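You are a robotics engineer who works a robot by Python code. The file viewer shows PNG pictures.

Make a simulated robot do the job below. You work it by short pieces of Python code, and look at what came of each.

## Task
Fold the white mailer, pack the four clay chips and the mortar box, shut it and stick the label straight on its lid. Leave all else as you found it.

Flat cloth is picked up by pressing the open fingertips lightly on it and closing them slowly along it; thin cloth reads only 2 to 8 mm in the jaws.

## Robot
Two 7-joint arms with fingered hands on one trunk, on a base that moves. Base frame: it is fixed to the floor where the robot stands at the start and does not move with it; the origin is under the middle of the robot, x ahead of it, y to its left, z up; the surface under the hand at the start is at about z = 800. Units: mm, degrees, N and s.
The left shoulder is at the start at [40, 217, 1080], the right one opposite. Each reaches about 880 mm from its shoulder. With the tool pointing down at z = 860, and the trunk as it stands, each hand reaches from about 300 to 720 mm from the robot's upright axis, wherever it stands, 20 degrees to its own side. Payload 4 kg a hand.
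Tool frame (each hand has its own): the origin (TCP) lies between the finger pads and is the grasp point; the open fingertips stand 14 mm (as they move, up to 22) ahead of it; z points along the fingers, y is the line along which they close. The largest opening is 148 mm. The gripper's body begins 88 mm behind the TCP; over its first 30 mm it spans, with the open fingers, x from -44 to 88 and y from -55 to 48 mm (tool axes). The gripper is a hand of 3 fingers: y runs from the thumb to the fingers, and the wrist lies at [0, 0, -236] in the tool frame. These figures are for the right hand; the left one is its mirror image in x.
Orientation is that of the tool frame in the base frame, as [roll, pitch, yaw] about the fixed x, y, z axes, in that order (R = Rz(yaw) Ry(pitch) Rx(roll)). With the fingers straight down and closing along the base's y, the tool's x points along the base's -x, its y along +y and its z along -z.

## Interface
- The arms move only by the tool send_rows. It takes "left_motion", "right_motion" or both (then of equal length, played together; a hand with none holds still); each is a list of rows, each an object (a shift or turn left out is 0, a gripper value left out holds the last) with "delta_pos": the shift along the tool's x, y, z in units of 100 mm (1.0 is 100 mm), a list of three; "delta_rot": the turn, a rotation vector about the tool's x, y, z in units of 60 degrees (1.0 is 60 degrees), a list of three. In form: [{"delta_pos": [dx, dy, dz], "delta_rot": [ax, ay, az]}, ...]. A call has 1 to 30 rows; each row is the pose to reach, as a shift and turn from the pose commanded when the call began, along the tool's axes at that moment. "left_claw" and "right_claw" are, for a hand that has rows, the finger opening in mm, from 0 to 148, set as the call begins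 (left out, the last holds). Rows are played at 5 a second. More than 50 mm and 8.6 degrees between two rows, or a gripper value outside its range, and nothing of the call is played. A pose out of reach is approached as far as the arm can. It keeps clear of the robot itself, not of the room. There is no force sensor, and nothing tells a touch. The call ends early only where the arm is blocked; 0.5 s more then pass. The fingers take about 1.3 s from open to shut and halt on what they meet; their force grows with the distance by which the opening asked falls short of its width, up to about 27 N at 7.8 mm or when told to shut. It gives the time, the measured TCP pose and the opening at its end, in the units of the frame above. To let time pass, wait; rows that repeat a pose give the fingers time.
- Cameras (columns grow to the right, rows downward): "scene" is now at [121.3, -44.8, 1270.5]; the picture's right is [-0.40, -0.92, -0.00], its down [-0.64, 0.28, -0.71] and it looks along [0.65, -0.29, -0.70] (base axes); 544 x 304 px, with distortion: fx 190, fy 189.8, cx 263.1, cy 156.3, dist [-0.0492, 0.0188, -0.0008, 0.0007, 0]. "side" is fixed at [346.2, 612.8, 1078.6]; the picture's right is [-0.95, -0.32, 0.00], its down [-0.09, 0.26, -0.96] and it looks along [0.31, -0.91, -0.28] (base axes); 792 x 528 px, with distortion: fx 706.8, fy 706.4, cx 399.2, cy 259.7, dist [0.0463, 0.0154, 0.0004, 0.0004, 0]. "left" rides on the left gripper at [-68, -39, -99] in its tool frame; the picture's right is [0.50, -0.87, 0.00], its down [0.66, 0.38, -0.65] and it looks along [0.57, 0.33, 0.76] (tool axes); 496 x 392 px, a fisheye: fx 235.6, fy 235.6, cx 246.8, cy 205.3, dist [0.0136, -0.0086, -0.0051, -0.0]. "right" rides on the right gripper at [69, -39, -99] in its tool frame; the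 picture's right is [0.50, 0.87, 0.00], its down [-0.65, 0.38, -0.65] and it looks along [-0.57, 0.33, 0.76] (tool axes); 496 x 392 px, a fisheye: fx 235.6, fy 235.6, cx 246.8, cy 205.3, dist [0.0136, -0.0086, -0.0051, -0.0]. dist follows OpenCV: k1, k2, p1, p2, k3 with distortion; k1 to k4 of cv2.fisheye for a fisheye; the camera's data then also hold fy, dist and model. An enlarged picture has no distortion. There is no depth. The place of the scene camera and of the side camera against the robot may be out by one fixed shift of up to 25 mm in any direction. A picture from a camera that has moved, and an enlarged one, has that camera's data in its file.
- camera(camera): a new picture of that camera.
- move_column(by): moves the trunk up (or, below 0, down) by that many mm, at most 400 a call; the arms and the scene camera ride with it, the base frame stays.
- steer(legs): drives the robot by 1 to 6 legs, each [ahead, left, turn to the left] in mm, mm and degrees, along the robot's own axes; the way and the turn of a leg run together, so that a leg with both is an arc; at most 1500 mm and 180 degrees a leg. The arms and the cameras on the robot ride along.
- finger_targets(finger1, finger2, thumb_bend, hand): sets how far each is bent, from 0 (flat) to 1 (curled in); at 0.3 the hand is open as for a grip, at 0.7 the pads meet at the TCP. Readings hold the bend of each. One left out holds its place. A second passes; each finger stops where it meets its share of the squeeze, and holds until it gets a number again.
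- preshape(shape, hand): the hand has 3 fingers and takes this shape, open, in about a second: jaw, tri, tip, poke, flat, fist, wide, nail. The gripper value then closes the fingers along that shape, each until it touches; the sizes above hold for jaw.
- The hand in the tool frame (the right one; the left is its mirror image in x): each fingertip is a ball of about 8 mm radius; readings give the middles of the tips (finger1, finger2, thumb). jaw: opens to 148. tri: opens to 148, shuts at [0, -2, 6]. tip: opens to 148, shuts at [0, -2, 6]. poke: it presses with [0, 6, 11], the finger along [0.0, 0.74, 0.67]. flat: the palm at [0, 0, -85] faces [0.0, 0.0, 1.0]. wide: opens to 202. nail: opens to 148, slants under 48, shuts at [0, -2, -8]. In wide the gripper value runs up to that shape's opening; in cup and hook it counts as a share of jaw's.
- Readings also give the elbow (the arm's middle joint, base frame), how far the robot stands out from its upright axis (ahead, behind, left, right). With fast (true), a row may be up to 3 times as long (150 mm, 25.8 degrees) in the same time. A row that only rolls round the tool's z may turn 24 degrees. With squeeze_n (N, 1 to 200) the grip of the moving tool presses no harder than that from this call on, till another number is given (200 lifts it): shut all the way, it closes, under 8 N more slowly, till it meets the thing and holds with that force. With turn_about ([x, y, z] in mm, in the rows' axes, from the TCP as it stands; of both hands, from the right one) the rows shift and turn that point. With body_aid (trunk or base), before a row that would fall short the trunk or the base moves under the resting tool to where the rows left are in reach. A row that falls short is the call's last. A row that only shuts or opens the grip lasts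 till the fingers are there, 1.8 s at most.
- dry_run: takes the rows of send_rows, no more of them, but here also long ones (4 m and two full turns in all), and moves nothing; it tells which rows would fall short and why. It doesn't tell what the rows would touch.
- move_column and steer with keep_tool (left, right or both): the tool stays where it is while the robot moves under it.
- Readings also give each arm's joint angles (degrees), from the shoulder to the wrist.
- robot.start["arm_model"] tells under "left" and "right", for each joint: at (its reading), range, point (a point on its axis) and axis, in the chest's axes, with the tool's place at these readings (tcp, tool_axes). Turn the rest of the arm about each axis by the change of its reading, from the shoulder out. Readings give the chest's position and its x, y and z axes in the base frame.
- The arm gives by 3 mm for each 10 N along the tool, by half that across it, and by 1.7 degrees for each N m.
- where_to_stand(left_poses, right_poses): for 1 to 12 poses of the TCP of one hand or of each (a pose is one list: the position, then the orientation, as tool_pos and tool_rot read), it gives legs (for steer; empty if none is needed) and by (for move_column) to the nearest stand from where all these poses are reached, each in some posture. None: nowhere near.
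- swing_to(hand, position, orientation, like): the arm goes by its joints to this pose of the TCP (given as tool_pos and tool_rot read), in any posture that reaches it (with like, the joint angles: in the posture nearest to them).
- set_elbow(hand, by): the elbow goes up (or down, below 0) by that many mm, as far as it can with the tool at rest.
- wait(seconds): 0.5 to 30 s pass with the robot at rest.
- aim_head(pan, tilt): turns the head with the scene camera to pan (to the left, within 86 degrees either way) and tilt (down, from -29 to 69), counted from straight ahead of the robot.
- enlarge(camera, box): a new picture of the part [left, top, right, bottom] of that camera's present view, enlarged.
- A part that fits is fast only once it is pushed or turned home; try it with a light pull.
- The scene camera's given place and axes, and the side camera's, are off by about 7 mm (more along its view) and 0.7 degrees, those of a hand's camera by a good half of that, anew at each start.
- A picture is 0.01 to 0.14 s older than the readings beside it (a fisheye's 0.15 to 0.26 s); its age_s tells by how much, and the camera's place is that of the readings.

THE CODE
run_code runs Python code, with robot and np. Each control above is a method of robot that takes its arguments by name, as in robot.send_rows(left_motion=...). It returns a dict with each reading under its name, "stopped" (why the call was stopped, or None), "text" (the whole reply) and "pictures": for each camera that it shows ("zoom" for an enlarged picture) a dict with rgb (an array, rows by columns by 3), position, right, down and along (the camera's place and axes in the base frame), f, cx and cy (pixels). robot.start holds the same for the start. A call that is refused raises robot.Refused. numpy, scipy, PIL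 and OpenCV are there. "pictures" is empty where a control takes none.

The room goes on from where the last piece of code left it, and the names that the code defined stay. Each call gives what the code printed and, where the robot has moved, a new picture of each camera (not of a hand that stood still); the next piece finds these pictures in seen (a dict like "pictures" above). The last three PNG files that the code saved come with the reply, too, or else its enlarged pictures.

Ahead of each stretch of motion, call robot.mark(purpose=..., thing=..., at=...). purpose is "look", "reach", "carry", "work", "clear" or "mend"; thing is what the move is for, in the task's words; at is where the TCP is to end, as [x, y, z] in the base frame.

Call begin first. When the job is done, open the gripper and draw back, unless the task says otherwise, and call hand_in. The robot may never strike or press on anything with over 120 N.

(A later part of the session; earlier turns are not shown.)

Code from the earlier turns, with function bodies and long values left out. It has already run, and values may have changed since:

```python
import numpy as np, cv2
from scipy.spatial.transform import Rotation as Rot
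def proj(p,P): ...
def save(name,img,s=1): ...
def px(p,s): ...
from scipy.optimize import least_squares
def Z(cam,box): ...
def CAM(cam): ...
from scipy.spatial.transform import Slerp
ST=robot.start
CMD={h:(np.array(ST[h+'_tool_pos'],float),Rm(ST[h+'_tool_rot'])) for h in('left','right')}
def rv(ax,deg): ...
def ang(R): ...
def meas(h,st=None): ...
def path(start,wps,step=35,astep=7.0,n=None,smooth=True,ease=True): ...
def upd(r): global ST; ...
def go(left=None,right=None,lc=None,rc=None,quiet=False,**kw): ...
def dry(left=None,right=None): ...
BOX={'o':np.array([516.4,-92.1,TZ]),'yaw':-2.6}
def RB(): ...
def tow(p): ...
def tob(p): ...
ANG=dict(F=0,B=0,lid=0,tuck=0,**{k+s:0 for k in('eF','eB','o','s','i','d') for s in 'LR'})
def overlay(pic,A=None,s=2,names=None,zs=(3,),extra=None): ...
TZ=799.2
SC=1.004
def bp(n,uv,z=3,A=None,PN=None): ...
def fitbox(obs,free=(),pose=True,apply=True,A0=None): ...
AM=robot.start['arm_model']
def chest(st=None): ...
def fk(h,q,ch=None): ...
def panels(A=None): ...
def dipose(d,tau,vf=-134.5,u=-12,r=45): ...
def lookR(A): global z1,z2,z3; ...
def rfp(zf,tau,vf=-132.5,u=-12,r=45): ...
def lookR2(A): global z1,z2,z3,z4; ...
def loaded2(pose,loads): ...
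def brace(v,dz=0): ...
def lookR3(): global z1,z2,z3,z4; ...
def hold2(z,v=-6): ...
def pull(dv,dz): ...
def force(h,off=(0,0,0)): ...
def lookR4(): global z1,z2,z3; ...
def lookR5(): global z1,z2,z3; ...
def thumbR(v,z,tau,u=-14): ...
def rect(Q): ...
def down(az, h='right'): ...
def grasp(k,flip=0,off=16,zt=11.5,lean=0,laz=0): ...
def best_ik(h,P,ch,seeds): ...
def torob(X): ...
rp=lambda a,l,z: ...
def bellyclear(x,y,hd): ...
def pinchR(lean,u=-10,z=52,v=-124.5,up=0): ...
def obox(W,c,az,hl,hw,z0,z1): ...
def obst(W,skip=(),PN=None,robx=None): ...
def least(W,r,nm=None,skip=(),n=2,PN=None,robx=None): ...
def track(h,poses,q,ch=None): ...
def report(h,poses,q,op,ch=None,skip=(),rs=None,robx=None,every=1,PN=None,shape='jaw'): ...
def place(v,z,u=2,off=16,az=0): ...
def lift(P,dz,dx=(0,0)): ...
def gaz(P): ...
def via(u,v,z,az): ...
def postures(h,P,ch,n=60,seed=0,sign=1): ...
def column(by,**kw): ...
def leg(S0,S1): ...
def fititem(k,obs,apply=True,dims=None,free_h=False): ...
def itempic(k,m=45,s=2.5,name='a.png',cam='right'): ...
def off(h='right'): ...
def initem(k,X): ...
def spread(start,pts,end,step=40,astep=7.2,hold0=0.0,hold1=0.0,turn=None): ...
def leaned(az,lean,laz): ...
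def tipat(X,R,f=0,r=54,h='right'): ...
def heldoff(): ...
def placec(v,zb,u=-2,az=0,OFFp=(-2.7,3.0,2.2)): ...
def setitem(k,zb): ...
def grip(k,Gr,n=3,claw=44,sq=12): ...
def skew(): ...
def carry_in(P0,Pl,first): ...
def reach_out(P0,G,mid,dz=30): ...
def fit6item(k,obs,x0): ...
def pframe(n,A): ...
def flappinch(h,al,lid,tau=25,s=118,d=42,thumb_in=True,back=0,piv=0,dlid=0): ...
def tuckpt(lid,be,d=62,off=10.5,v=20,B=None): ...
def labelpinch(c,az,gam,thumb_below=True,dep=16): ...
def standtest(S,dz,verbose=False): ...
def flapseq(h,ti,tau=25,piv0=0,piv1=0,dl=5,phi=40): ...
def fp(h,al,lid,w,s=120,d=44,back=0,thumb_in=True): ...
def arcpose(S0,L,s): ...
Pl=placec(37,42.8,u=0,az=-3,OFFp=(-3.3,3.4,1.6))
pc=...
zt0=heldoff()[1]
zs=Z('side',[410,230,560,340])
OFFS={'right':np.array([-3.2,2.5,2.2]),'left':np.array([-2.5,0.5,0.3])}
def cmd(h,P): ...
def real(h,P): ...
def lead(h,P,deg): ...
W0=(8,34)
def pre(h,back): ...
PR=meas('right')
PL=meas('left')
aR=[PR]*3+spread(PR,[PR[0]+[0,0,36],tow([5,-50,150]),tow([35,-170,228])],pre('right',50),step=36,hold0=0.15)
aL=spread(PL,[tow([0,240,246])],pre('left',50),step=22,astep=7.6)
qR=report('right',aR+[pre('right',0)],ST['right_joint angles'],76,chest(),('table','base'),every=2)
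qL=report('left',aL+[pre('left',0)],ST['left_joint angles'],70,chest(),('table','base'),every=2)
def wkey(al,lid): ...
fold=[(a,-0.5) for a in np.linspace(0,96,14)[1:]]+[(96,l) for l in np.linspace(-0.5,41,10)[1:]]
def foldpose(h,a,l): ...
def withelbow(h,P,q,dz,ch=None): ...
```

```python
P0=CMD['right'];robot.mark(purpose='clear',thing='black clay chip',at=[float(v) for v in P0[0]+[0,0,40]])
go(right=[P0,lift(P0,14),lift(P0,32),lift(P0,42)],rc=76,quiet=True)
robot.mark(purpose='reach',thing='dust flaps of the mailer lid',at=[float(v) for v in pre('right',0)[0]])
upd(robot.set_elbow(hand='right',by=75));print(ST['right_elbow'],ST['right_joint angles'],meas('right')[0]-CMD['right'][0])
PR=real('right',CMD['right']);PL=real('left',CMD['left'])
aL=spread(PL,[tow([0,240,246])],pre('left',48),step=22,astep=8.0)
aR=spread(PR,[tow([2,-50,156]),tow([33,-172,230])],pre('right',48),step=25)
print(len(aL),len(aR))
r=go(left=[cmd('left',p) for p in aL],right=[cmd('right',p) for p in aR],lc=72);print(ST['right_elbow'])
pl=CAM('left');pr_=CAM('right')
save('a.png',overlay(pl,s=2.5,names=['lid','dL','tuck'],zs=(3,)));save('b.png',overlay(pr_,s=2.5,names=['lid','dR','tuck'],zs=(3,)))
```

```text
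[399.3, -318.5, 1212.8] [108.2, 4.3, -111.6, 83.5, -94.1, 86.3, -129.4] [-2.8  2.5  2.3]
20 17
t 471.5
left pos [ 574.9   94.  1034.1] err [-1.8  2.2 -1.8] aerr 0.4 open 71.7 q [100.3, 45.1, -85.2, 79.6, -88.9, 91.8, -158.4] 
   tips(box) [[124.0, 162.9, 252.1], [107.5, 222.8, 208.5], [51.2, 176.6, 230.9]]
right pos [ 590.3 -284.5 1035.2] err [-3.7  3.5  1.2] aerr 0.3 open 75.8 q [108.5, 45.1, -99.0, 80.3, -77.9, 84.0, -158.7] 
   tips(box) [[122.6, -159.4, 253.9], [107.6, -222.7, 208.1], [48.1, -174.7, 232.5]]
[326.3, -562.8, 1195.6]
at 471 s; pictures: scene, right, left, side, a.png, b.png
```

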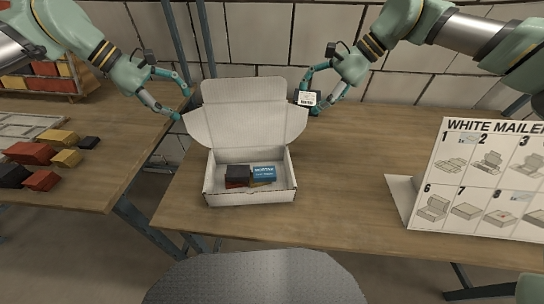

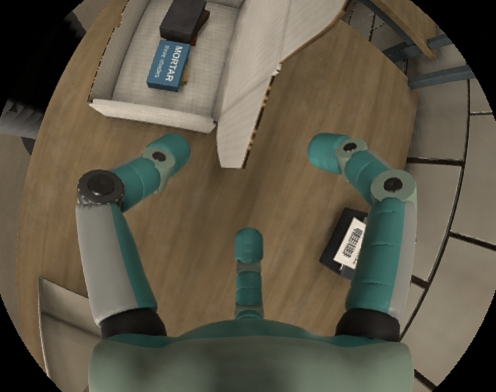

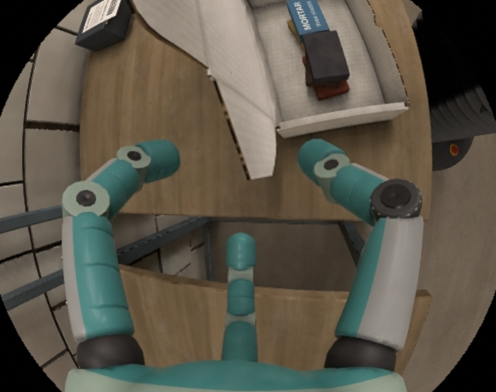

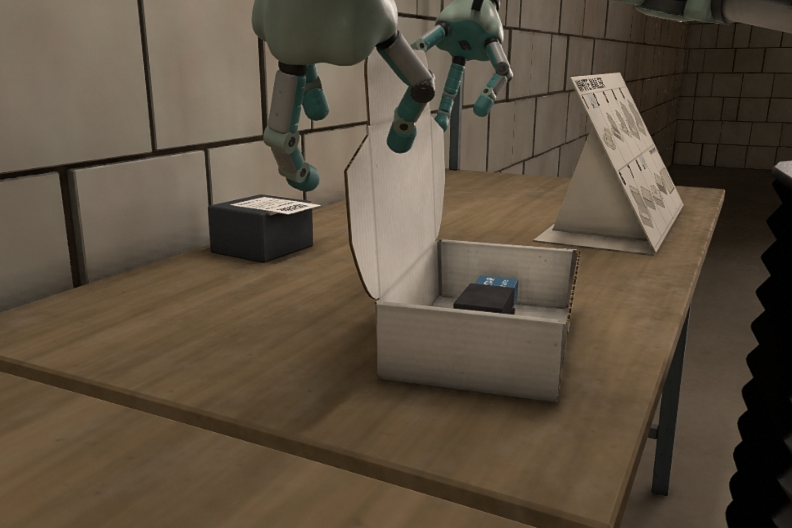

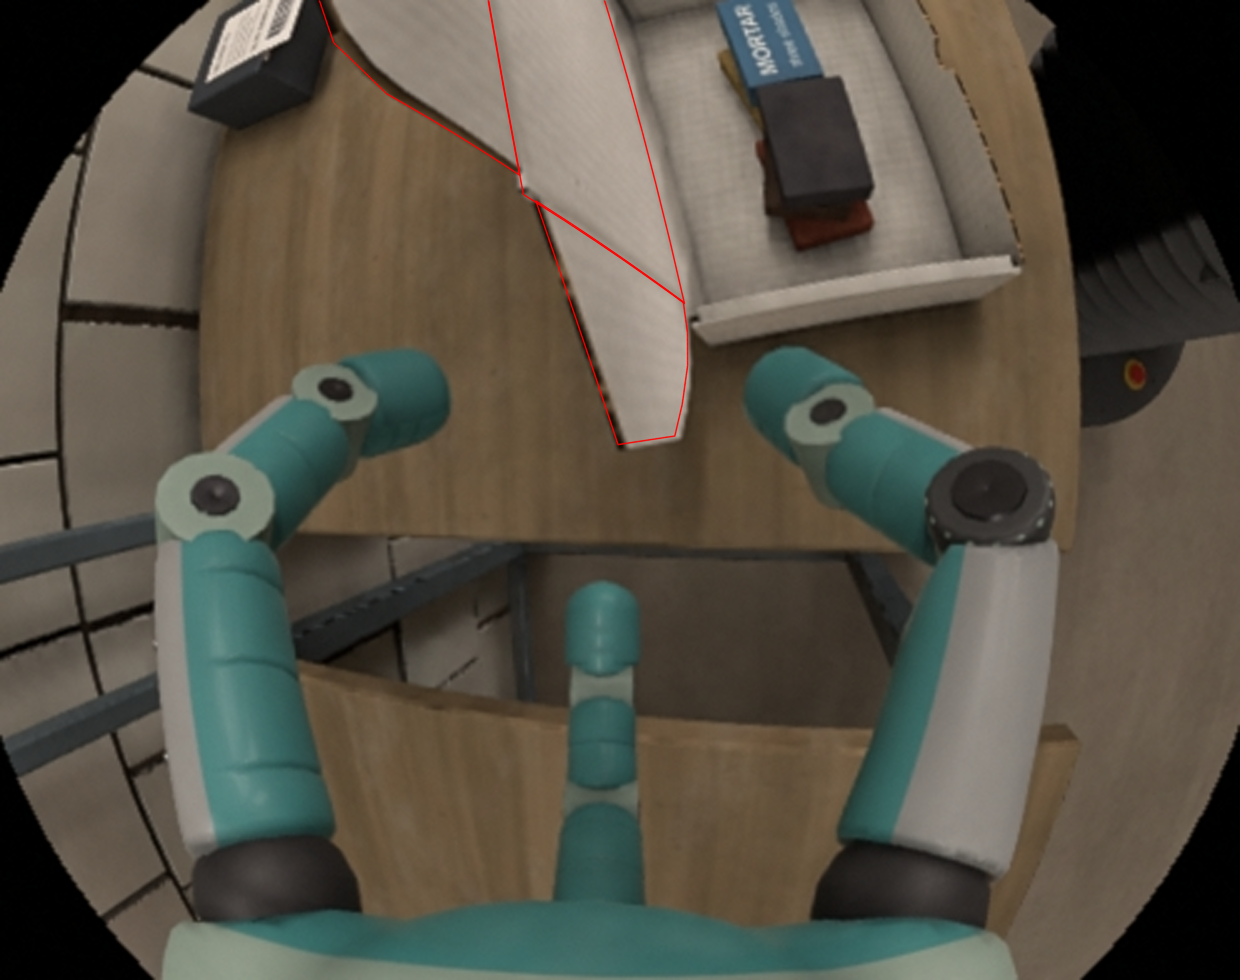

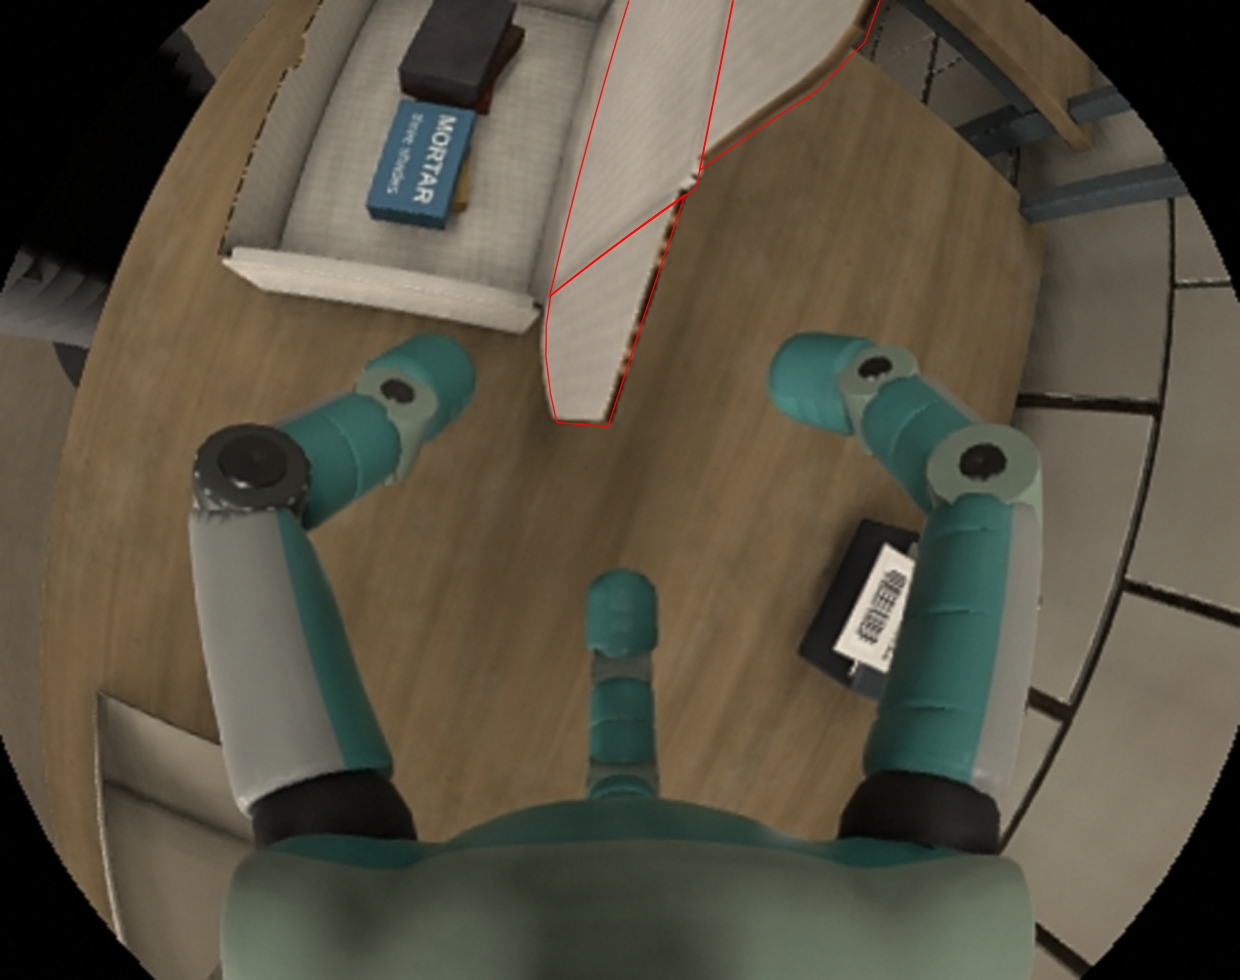

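```python
obs=[(pl,2.5,(626,447),'dL',(281,177),3),(pl,2.5,(682,439),'dL',(221,177),3),(pl,2.5,(540,200),'dL',(303,113.5),3),(pl,2.5,(694,323),'oL',(82,197),0),(pl,2.5,(1020,270),'oL',(-82,197),0),
(pr_,2.5,(603,422),'dR',(281,-177),3),(pr_,2.5,(556,420),'dR',(221,-177),3),(pr_,2.5,(681,192),'dR',(303,-113.5),3),(pr_,2.5,(222,262),'oR',(-82,-197),0),(pr_,2.5,(541,313),'oR',(82,-197),0)]
fitbox(obs,free=('lid',));eu,ev,ez=RB().T
OFFS={h:off(h) for h in CMD};print(OFFS)
Pp={h:pre(h,0) for h in CMD}
Pp={h:(P[0]+P[1][:,1]*1.0,P[1]) for h,P in Pp.items()}
robot.mark(purpose='reach',thing='dust flaps of the mailer lid',at=[float(v) for v in Pp['right'][0]])
go(**{h:path(CMD[h],[cmd(h,Pp[h])],n=4) for h in CMD},quiet=True)
print({h:(meas(h)[0]-Pp[h][0]).round(1) for h in CMD})
go(**{h:[CMD[h]] for h in CMD},lc=0,rc=0,squeeze_n=16)
print(ST['left_fingertips'],ST['right_fingertips'])
zl=Z('left',[160,110,330,270]);zr=Z('right',[160,105,330,265]);save('a.png',np.hstack([zl['rgb'],zr['rgb']]),1.6)
```

```text
fit [ 489.6 -100. ] yaw 2.67 {'lid': np.float64(0.8)} res mm [0.4 1.5 0.8 2.  0.4 0.5 0.3 0.7 1.5 1.8]
{'left': array([-1.8,  2.2, -1.8]), 'right': array([-3.7,  3.5,  1.2])}
{'left': array([ 1.3, -0.5,  1. ]), 'right': array([-0.4, -1.2,  1.1])}
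t 476.8
left pos [580.6  66.2 997.1] err [-1.3  1.6 -1.6] aerr 0.4 open 3.7 q [96.1, 43.1, -84.8, 81.8, -89.9, 86.0, -153.9] 
   tips(box) [[101.8, 154.5, 197.2], [102.8, 163.0, 190.0], [88.8, 156.6, 194.1]]
right pos [ 594.9 -258.5  996.5] err [-4.   2.7  0.8] aerr 0.6 open 4.9 q [103.7, 43.1, -98.2, 81.7, -78.5, 77.9, -155.5] 
   tips(box) [[101.2, -157.0, 196.6], [99.9, -165.7, 189.4], [88.1, -157.7, 193.0]]
[[-6.0, 1.4, 5.0], [4.7, 4.5, 6.3], [0.0, -10.7, 4.9]] [[5.1, 1.9, 4.5], [-6.2, 2.7, 5.3], [0.1, -10.7, 5.5]]
at 477 s; pictures: scene, right, left, side, a.png
```

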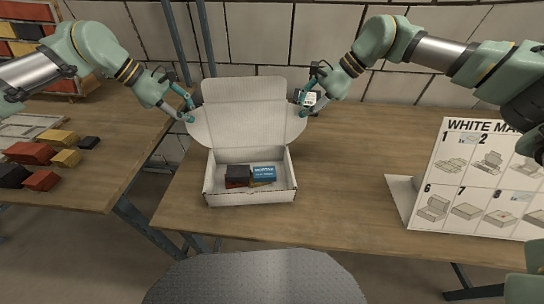

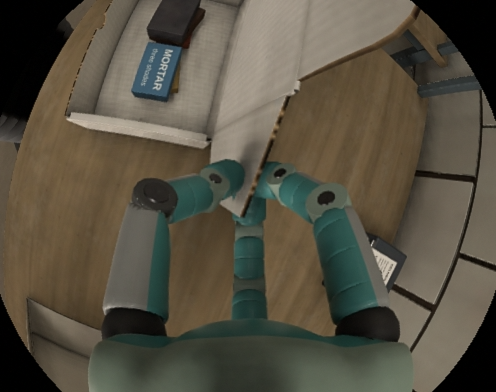

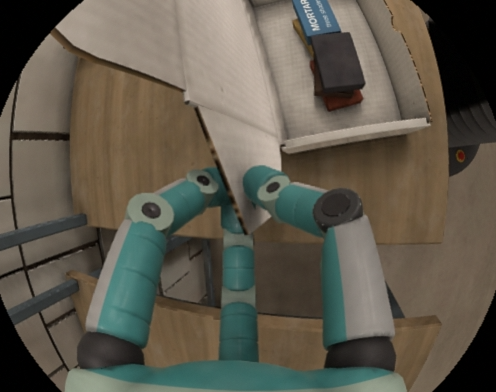

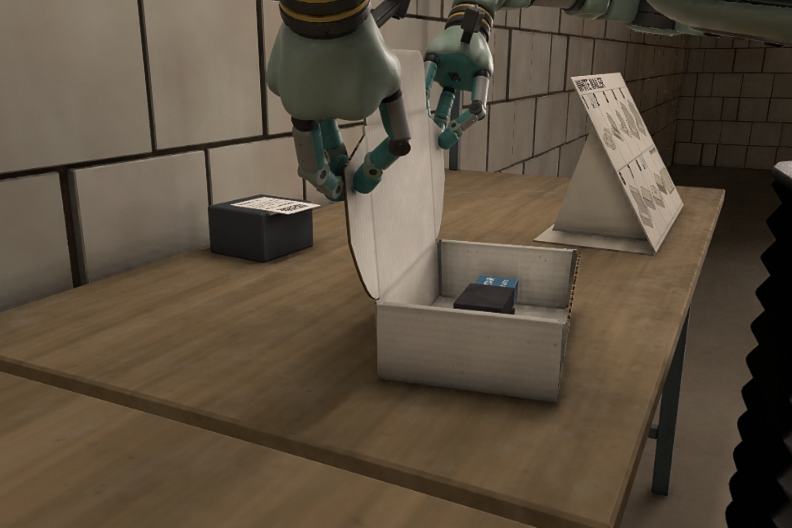

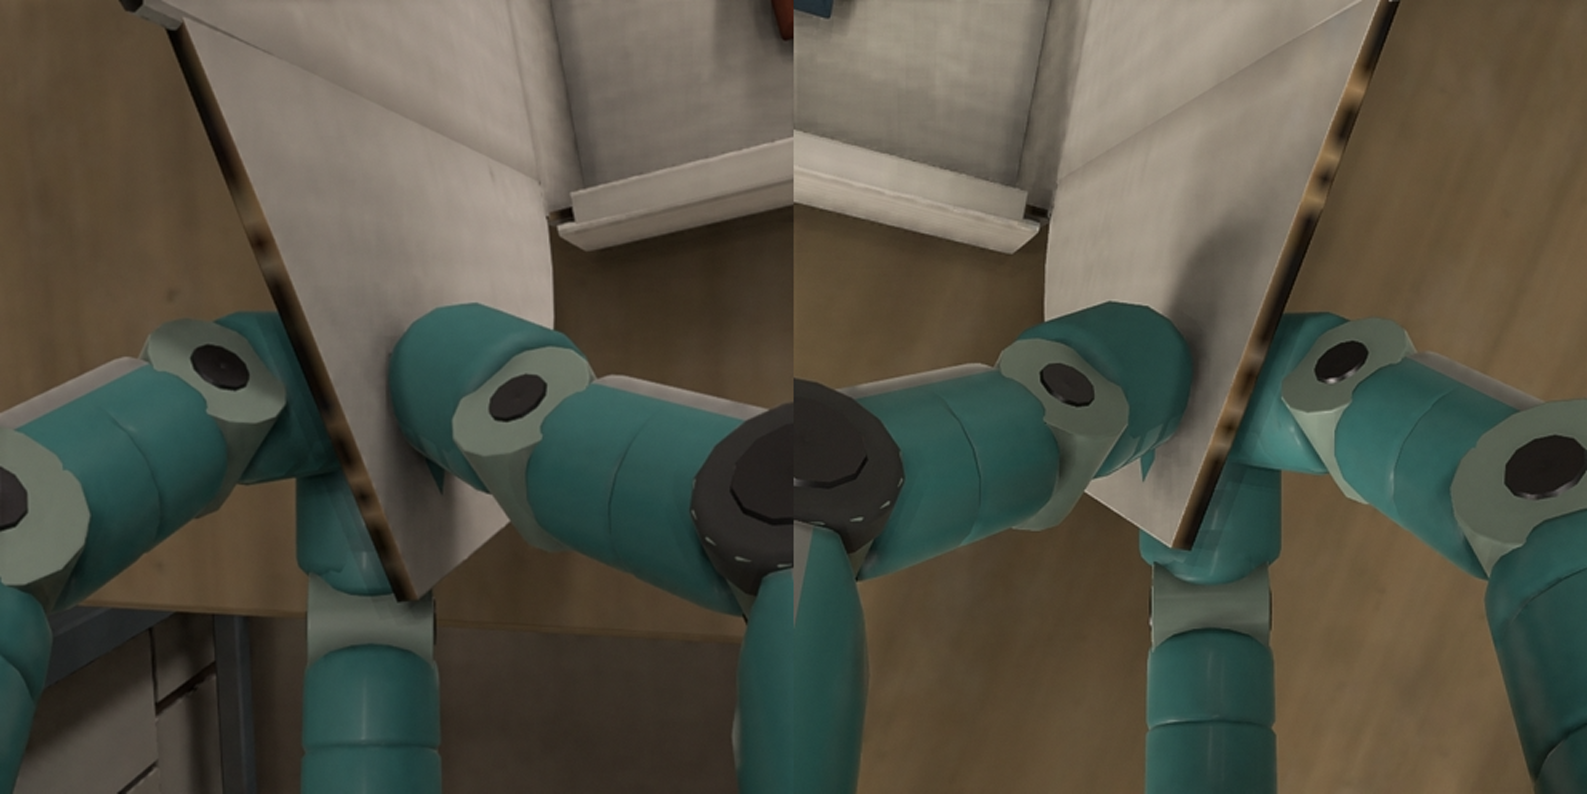

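```python
OFFS={'left':np.array([-1.5,1.6,-1.2]),'right':np.array([-3.8,2.8,1.2])}
als=96*(lambda s:s-0.25*np.sin(2*np.pi*s)/(2*np.pi))(np.arange(1,15)/14)
def fpose(h,a,l):
    g=1 if h=='left' else -1;P=lead(h,fp(h,a,l,wkey(a,max(l,0)))[0],9*max(0,1-a/45))
    return (P[0]-g*ev*2.5*min(1,a/8)*max(0,1-a/60)+P[1][:,1]*0.7,P[1])
rowsF={h:[cmd(h,fpose(h,a,-0.3)) for a in als] for h in CMD}
for h in CMD: B_=[CMD[h]]+rowsF[h];print([round(ang(B_[i][1].T@B_[i+1][1]),1) for i in range(len(als))],(rowsF[h][0][0]-CMD[h][0]).round(1))
robot.mark(purpose='work',thing='dust flaps of the mailer lid (fold in)',at=[float(v) for v in rowsF['right'][-1][0]])
go(**rowsF)
print({h:force(h,OFFS[h]) for h in CMD},ST['left_fingertips'],ST['right_fingertips'])
ANG.update(dL=96,dR=96,lid=-0.3)
zc_=Z('scene',[175,60,325,215]);save('a.png',zc_,2.5)
zs=Z('side',[320,90,600,410]);save('b.png',overlay(zs,s=2,names=['oL','dL','dR','lid','tuck'],zs=(0,)))
```

```text
[np.float64(3.9), np.float64(3.5), np.float64(3.9), np.float64(4.5), np.float64(5.0), np.float64(5.5), np.float64(6.4), np.float64(7.6), np.float64(7.4), np.float64(7.0), np.float64(6.4), np.float64(5.8), np.float64(5.3), np.float64(5.0)] [-2.3 -1.1 -0.5]
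[np.float64(3.9), np.float64(3.5), np.float64(3.9), np.float64(4.5), np.float64(5.0), np.float64(5.5), np.float64(6.4), np.float64(7.6), np.float64(7.4), np.float64(7.0), np.float64(6.4), np.float64(5.8), np.float64(5.3), np.float64(5.0)] [-2.1  2.1  0.1]
t 480.0
left pos [ 535.9   21.5 1002.1] err [-1.2  5.7  1.5] aerr 0.8 open 3.4 q [102.2, 41.5, -87.4, 106.4, -112.1, 85.4, -45.0] 
   tips(box) [[58.6, 121.9, 198.9], [50.1, 121.4, 195.0], [53.6, 106.4, 201.5]]
right pos [ 546.4 -215.9 1001.4] err [-3.7 -0.5  3.2] aerr 0.7 open 3.9 q [116.2, 40.2, -107.6, 106.6, -98.3, 68.1, -40.6] 
   tips(box) [[58.0, -119.9, 198.5], [48.4, -119.7, 195.3], [53.3, -105.5, 200.6]]
{'left': array([ 3., 26.,  9.]), 'right': array([ -0., -20.,   7.])} [[-5.5, 3.9, 4.8], [3.8, 4.8, 5.8], [0.2, -11.5, 6.0]] [[5.4, 2.7, 4.9], [-4.7, 3.6, 4.8], [0.0, -11.5, 6.4]]
at 480 s; pictures: scene, right, left, side, a.png, b.png
```

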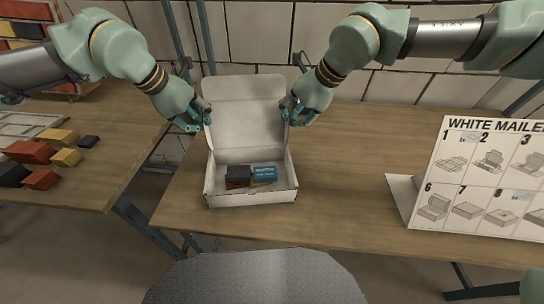

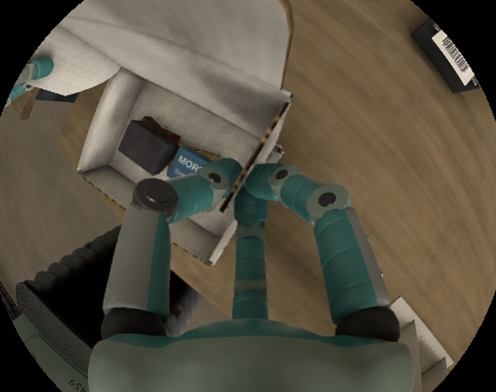

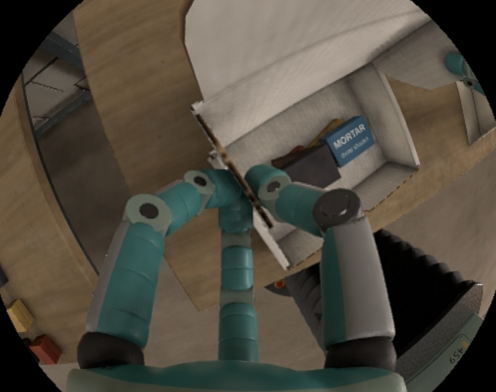

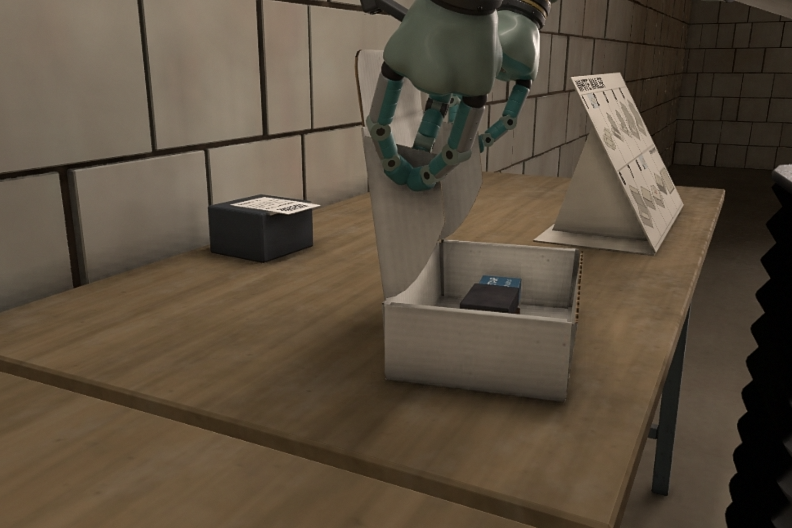

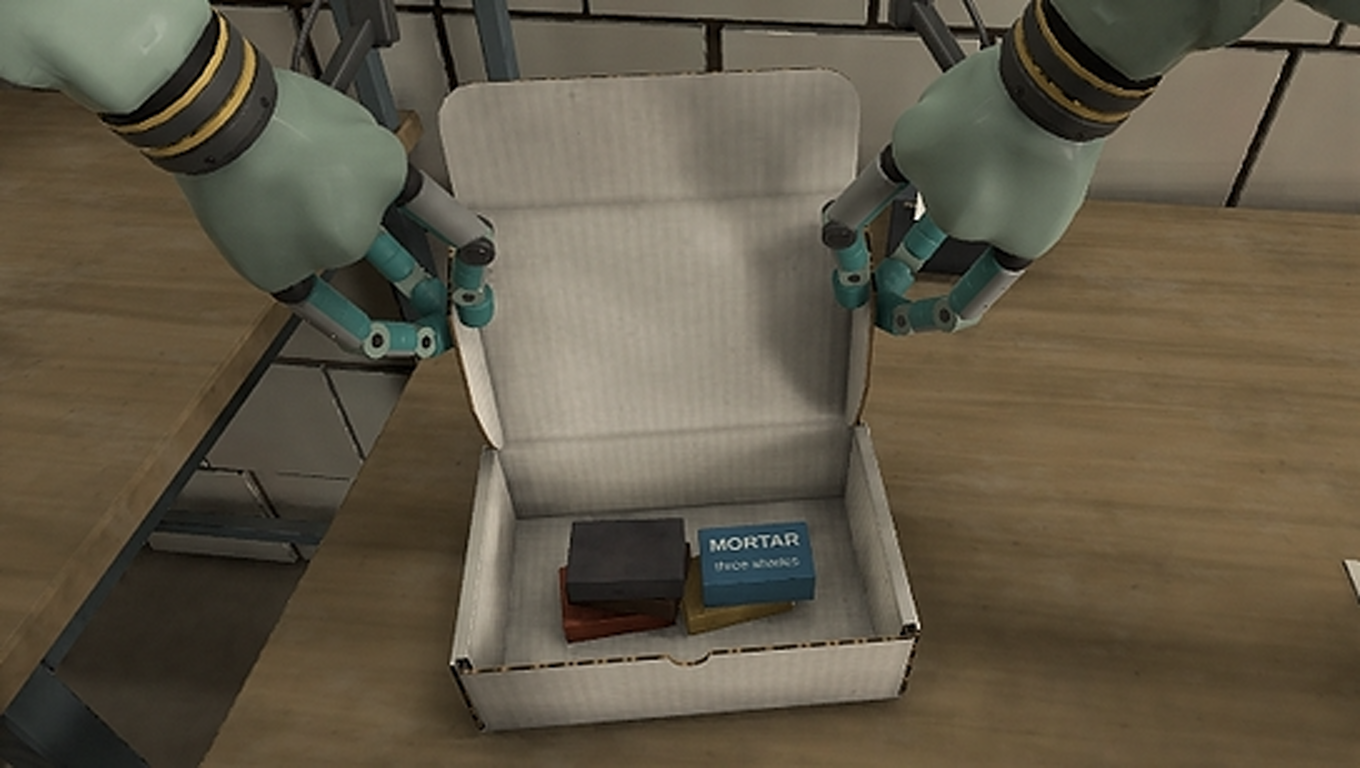

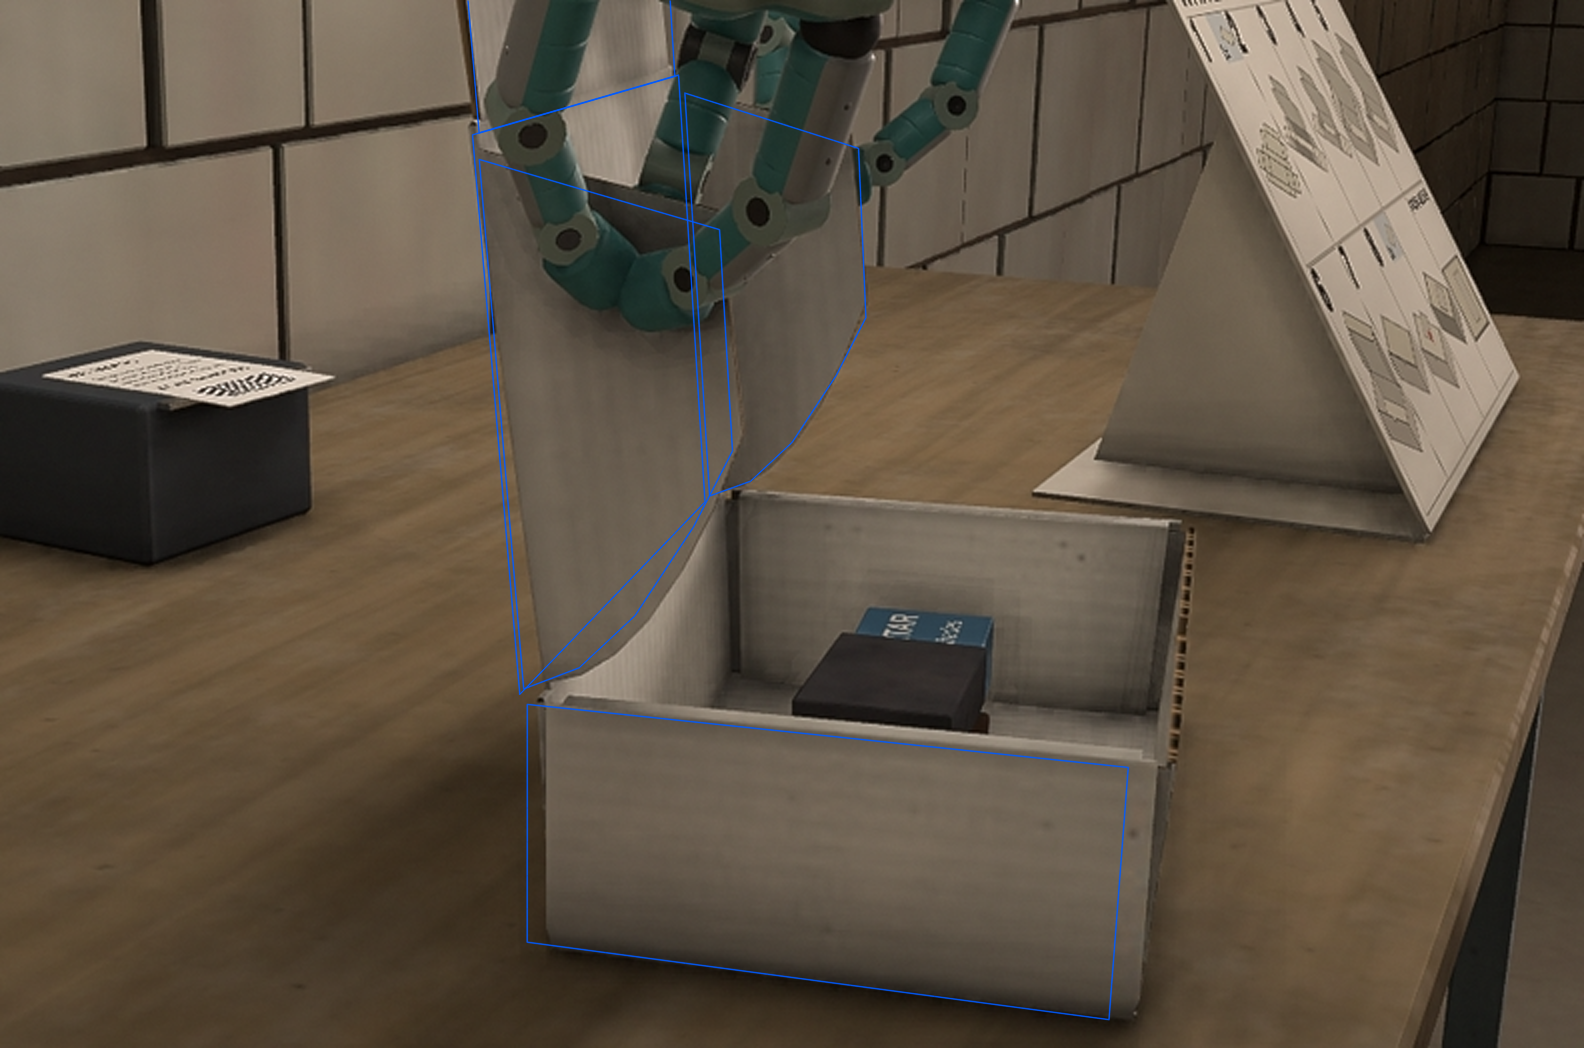

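```python
pl=CAM('left');pr_=CAM('right')
save('a.png',pl,2.5);save('b.png',pr_,2.5)
obs=[(zs,2,(547,700),'oL',(82,197),0),(zs,2,(1158,762),'oL',(-82,197),0),(zs,2,(548,940),'oL',(82,124.6),0),(zs,2,(1137,1015),'oL',(-82,124.6),0),(zs,2,(733,491),'oR',(82,-197),0),(zs,2,(1181,521),'oR',(-82,-197),0),
(zs,2,(741,440),'dL',(221,177),0),(zs,2,(866,320),'dR',(221,-177),3),(zs,2,(860,148),'dR',(281,-177),3)]
A=fitbox(obs,free=('lid',),apply=False)
```

```text
fit [ 485.6 -103.5] yaw 3.52 {'lid': np.float64(-1.3)} res mm [1.3 1.6 0.5 1.3 0.8 1.1 3.1 2.  1.1]
at 480 s; pictures: a.png, b.png
```

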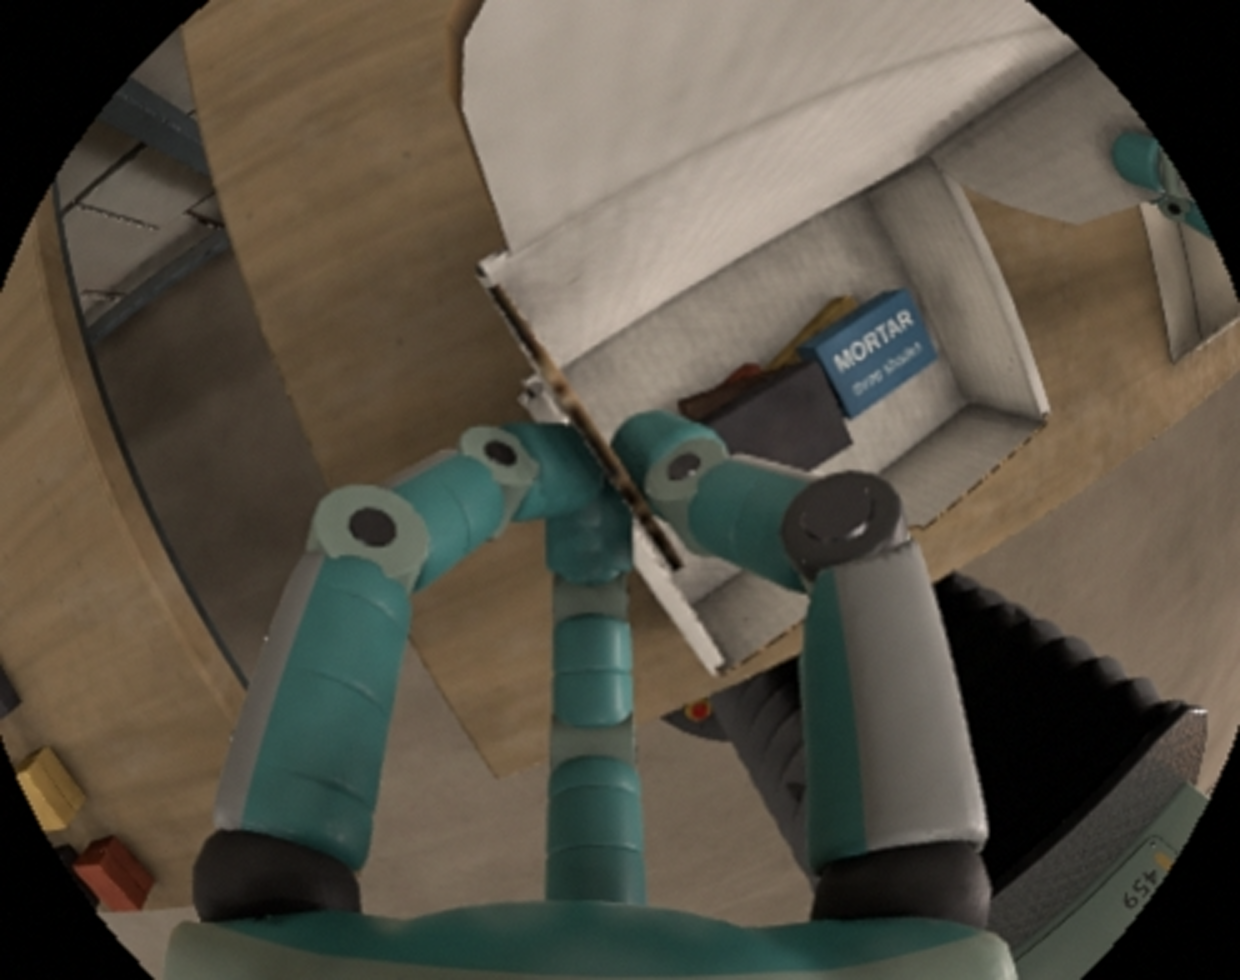

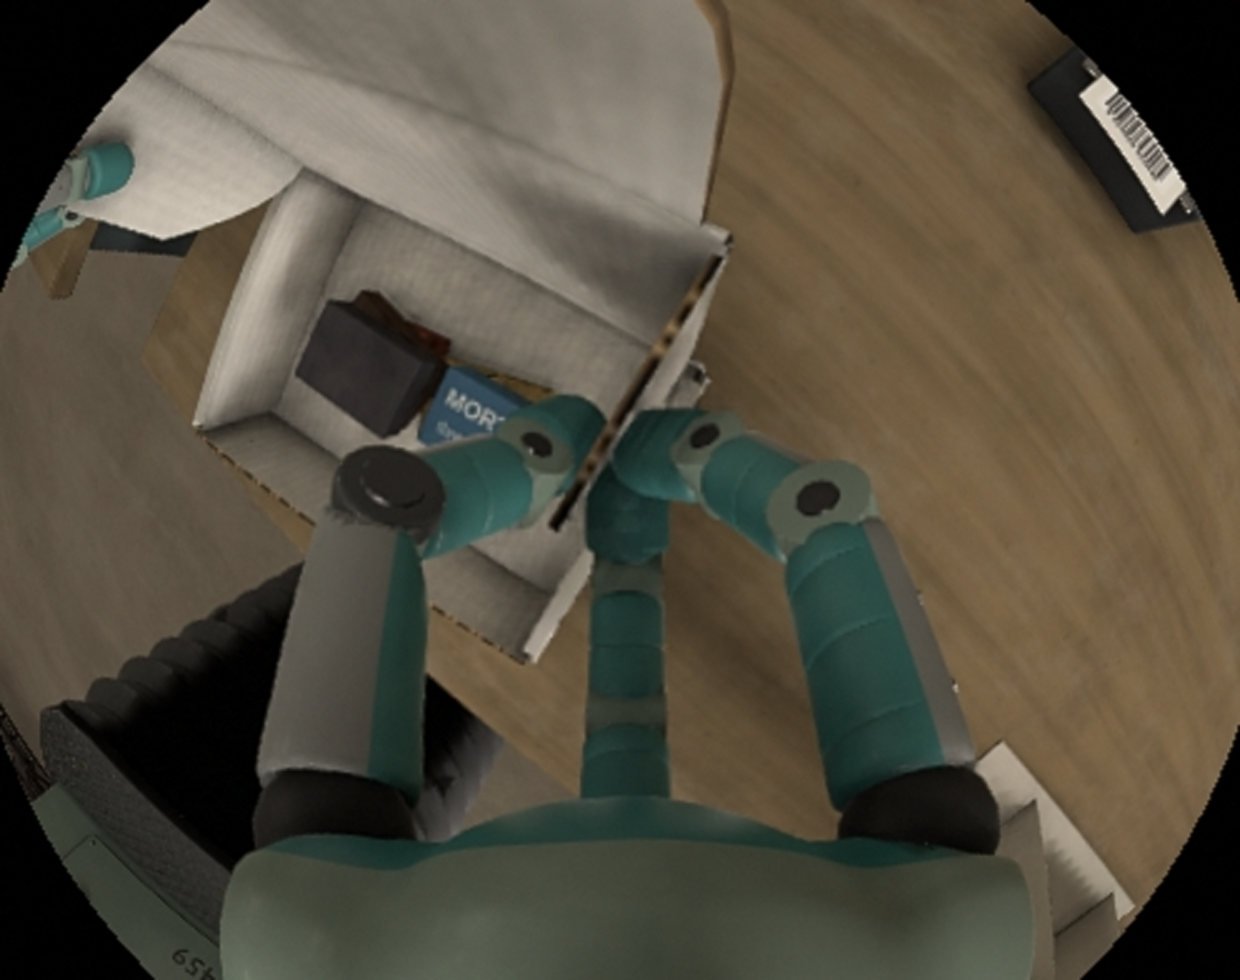

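```python
obs2=[(pl,2.5,(495,288),'dL',(303,113.5),1.5),(pl,2.5,(677,568),'dL',(281,177),1.5),(pl,2.5,(520,399),'oL',(82,197),0),(pl,2.5,(716,672),'oL',(-82,197),0),(pl,2.5,(1047,412),'oR',(-82,-197),0),(pl,2.5,(1082,222),'dR',(221,-177),3),
(pr_,2.5,(718,256),'dR',(303,-113.5),1.5),(pr_,2.5,(554,527),'dR',(281,-177),1.5),(pr_,2.5,(710,381),'oR',(82,-197),0),(pr_,2.5,(535,661),'oR',(-82,-197),0),(pr_,2.5,(193,429),'oL',(-82,197),0),(pr_,2.5,(163,240),'dL',(221,177),3)]
A=fitbox(obs2+obs[:6],free=('lid','dL','dR','B'));eu,ev,ez=RB().T
for h,n,g in(('left','dL',1),('right','dR',-1)):
    p,R=meas(h);c=p+R@[0,-4,5.7];T=panels()[n][0];q_=(tob(c)/SC-T[:3,3])@T[:3,:3];print(h,'pinch in flap: s %.1f d %.1f n %.1f'%(q_[0]-152,abs(q_[1])-113.5,q_[2]),'box',tob(c).round(1))
```

```text
fit [ 484.9 -101.5] yaw 3.65 {'lid': np.float64(-4.9), 'dL': np.float64(88.9), 'dR': np.float64(90.9), 'B': np.float64(87.2)} res mm [ 3.3  1.2  4.9  9.5 13.5 14.3  2.3  1.4  3.7  6.5  6.5  7.1  2.   1.3  1.5  1.   0.4  1.3]
left pinch in flap: s 121.6 d 41.1 n 2.4 box [ 60.4 113.8 199.2]
right pinch in flap: s 120.3 d 45.4 n 2.3 box [  56.  -112.4  198.5]
at 480 s; pictures: none, as the robot has not moved
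```

```python
fitbox(obs[:6]);eu,ev,ez=RB().T;ANG.update(B=85.5,lid=-2)
def camfit(pic,ob,free,wt=0.15):
    def mk(x):
        q=dict(pic);Rr=Rot.from_rotvec(np.radians(x[:3])).as_matrix();q['position']=np.array(pic['position'])+x[3:6]
        for k in('right','down','along'): q[k]=Rr@np.array(pic[k])
        return q
    def res(x):
        q=mk(x);PN=panels(dict(zip(free,x[6:])));r=[]
        for _,s,p,n,uv,z in ob:
            X=tow(bp(n,uv,z,PN=PN));r+=list((proj(q,X)[0]-px(p,s))/q['f']*np.linalg.norm(X-q['position']))
        return np.r_[r,x[3:6]*wt]
    so=least_squares(res,np.r_[np.zeros(6),[ANG[f] for f in free]]);print('rot(box)',(RB().T@so.x[:3]).round(1),'shift',(RB().T@so.x[3:6]).round(1),dict(zip(free,so.x[6:].round(1))),np.linalg.norm(so.fun[:-3].reshape(-1,2),axis=1).round(1));return mk(so.x)
ql=camfit(pl,obs2[:6],('lid','dL'));qr=camfit(pr_,obs2[6:],('lid','dR'))
save('a.png',overlay(pl,s=2.5,names=['oL','oR','dL','dR','lid','F'],zs=(0,)))
```

```text
fit [ 485.3 -103.7] yaw 3.62 {} res mm [1.7 1.  0.9 0.7 0.9 1. ]
rot(box) [ 0.1  1.6 -3.3] shift [10.8 -5.  -4.9] {'lid': np.float64(-5.4), 'dL': np.float64(89.2)} [1.3 1.4 1.2 1.  1.  1.5]
rot(box) [-0.7 -0.2  1.6] shift [2.7 0.8 0.3] {'lid': np.float64(-3.2), 'dR': np.float64(92.2)} [0.6 0.1 1.1 1.1 1.1 0.8]
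at 480 s; pictures: a.png
```

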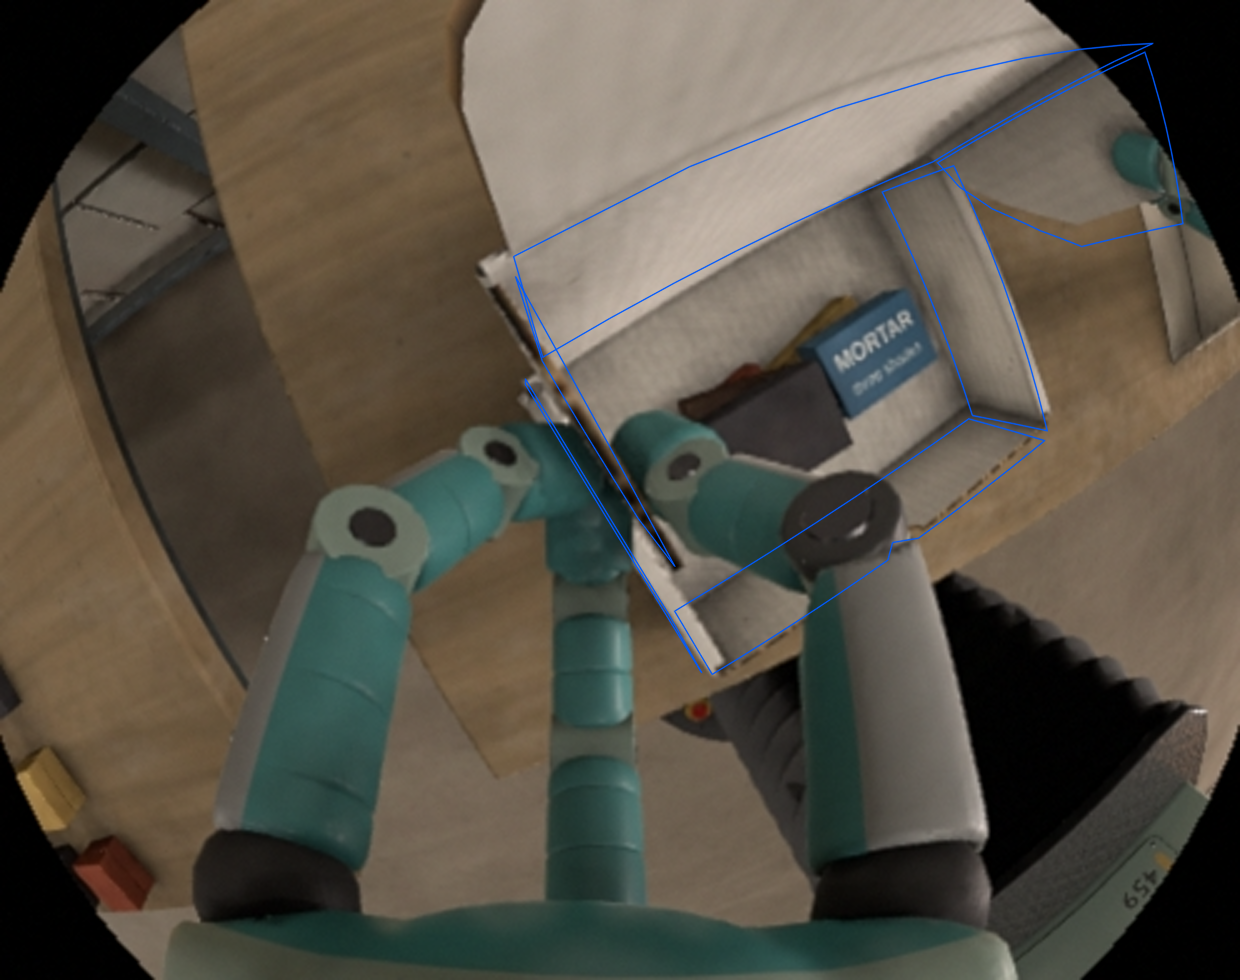

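```python
BOX.update(o=np.array([485.0,-102.2,TZ]),yaw=3.6);eu,ev,ez=RB().T;ANG.update(B=85.5,lid=-3.5,dL=89,dR=92)
Hg=tow(bp('lid',(152,0),1.5));print(tob(Hg))
n=11;ss=np.arange(1,n+1)/n;ss=ss-0.45*np.sin(2*np.pi*ss)/(2*np.pi);ss=np.clip((ss-0.03)/0.97,0,1)
rowsD={}
for h,g,b in(('left',1,4.0),('right',-1,2.5)):
    p,R=CMD[h];c=p+R@[0,-4,5.7];Re=fp(h,96,41,wkey(96,41))[0][1];sl=Slerp([0,1],Rot.from_matrix([R,Re]));out=[]
    for i,s in enumerate(ss):
        ck=Hg+rv(-ev,44.5*s)@(c-Hg)-g*ev*b*min(1,(i+1)/2);Rk=sl(s).as_matrix();out.append((ck-Rk@[0,-4,5.7],Rk))
    rowsD[h]=out
    report(h,[real(h,out[-1])],ST[h+'_joint angles'],0,chest(),('dL','dR'),rs=[11,11,11],PN=panels({'lid':41}));print(tob(out[-1][0]))
robot.mark(purpose='work',thing='lid of the mailer (dust flaps inside the walls)',at=[float(v) for v in rowsD['right'][-1][0]])
go(**rowsD);ANG.update(lid=41,dL=93,dR=93)
print({h:force(h,OFFS[h]) for h in CMD},ST['left_fingertips'],ST['right_fingertips'])
zc_=Z('scene',[175,70,325,225]);save('a.png',zc_,2.5)
zs=Z('side',[350,60,630,410]);save('b.png',overlay(zs,s=2,names=['oL','dL','dR','lid','tuck'],zs=(0,)))
```

```text
[86.9 -0.  72.6]
0 [455   8 945] [  89   49  -86  139 -148   84  -19] e0 elb z 1106 | tuck:palm=16 lid:f0_2=18 | arm tuck=105
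[-21.9 110.6 146.5]
0 [ 467 -215  944] [ 103   50 -103  138 -143   69  -11] e0 elb z 1159 | tuck:palm=17 lid:f0_2=19 | arm card=93
[ -21.2 -114.7  143.9]
t 482.7
left pos [454.3  10.5 948.6] err [-1.9  3.7  2.9] aerr 1.0 open 3.5 q [93.4, 49.5, -90.2, 140.3, -147.8, 82.1, -14.7] 
   tips(box) [[-15.1, 118.3, 148.0], [-23.1, 115.7, 141.4], [-21.7, 101.6, 149.1]]
right pos [ 465.7 -216.5  948.9] err [-5.4  1.6  5.8] aerr 0.7 open 3.9 q [109.8, 49.1, -111.1, 139.2, -143.6, 64.8, -4.2] 
   tips(box) [[-19.5, -115.5, 147.6], [-28.4, -113.2, 141.2], [-24.7, -98.6, 150.1]]
{'left': array([-2., 13., 14.]), 'right': array([-10.,  -7.,  15.])} [[-6.7, 5.1, 4.3], [3.9, 4.2, 5.7], [0.2, -11.5, 6.0]] [[4.9, 4.1, 4.4], [-6.3, 3.2, 5.1], [0.0, -13.1, 6.0]]
at 483 s; pictures: scene, right, left, side, a.png, b.png
```

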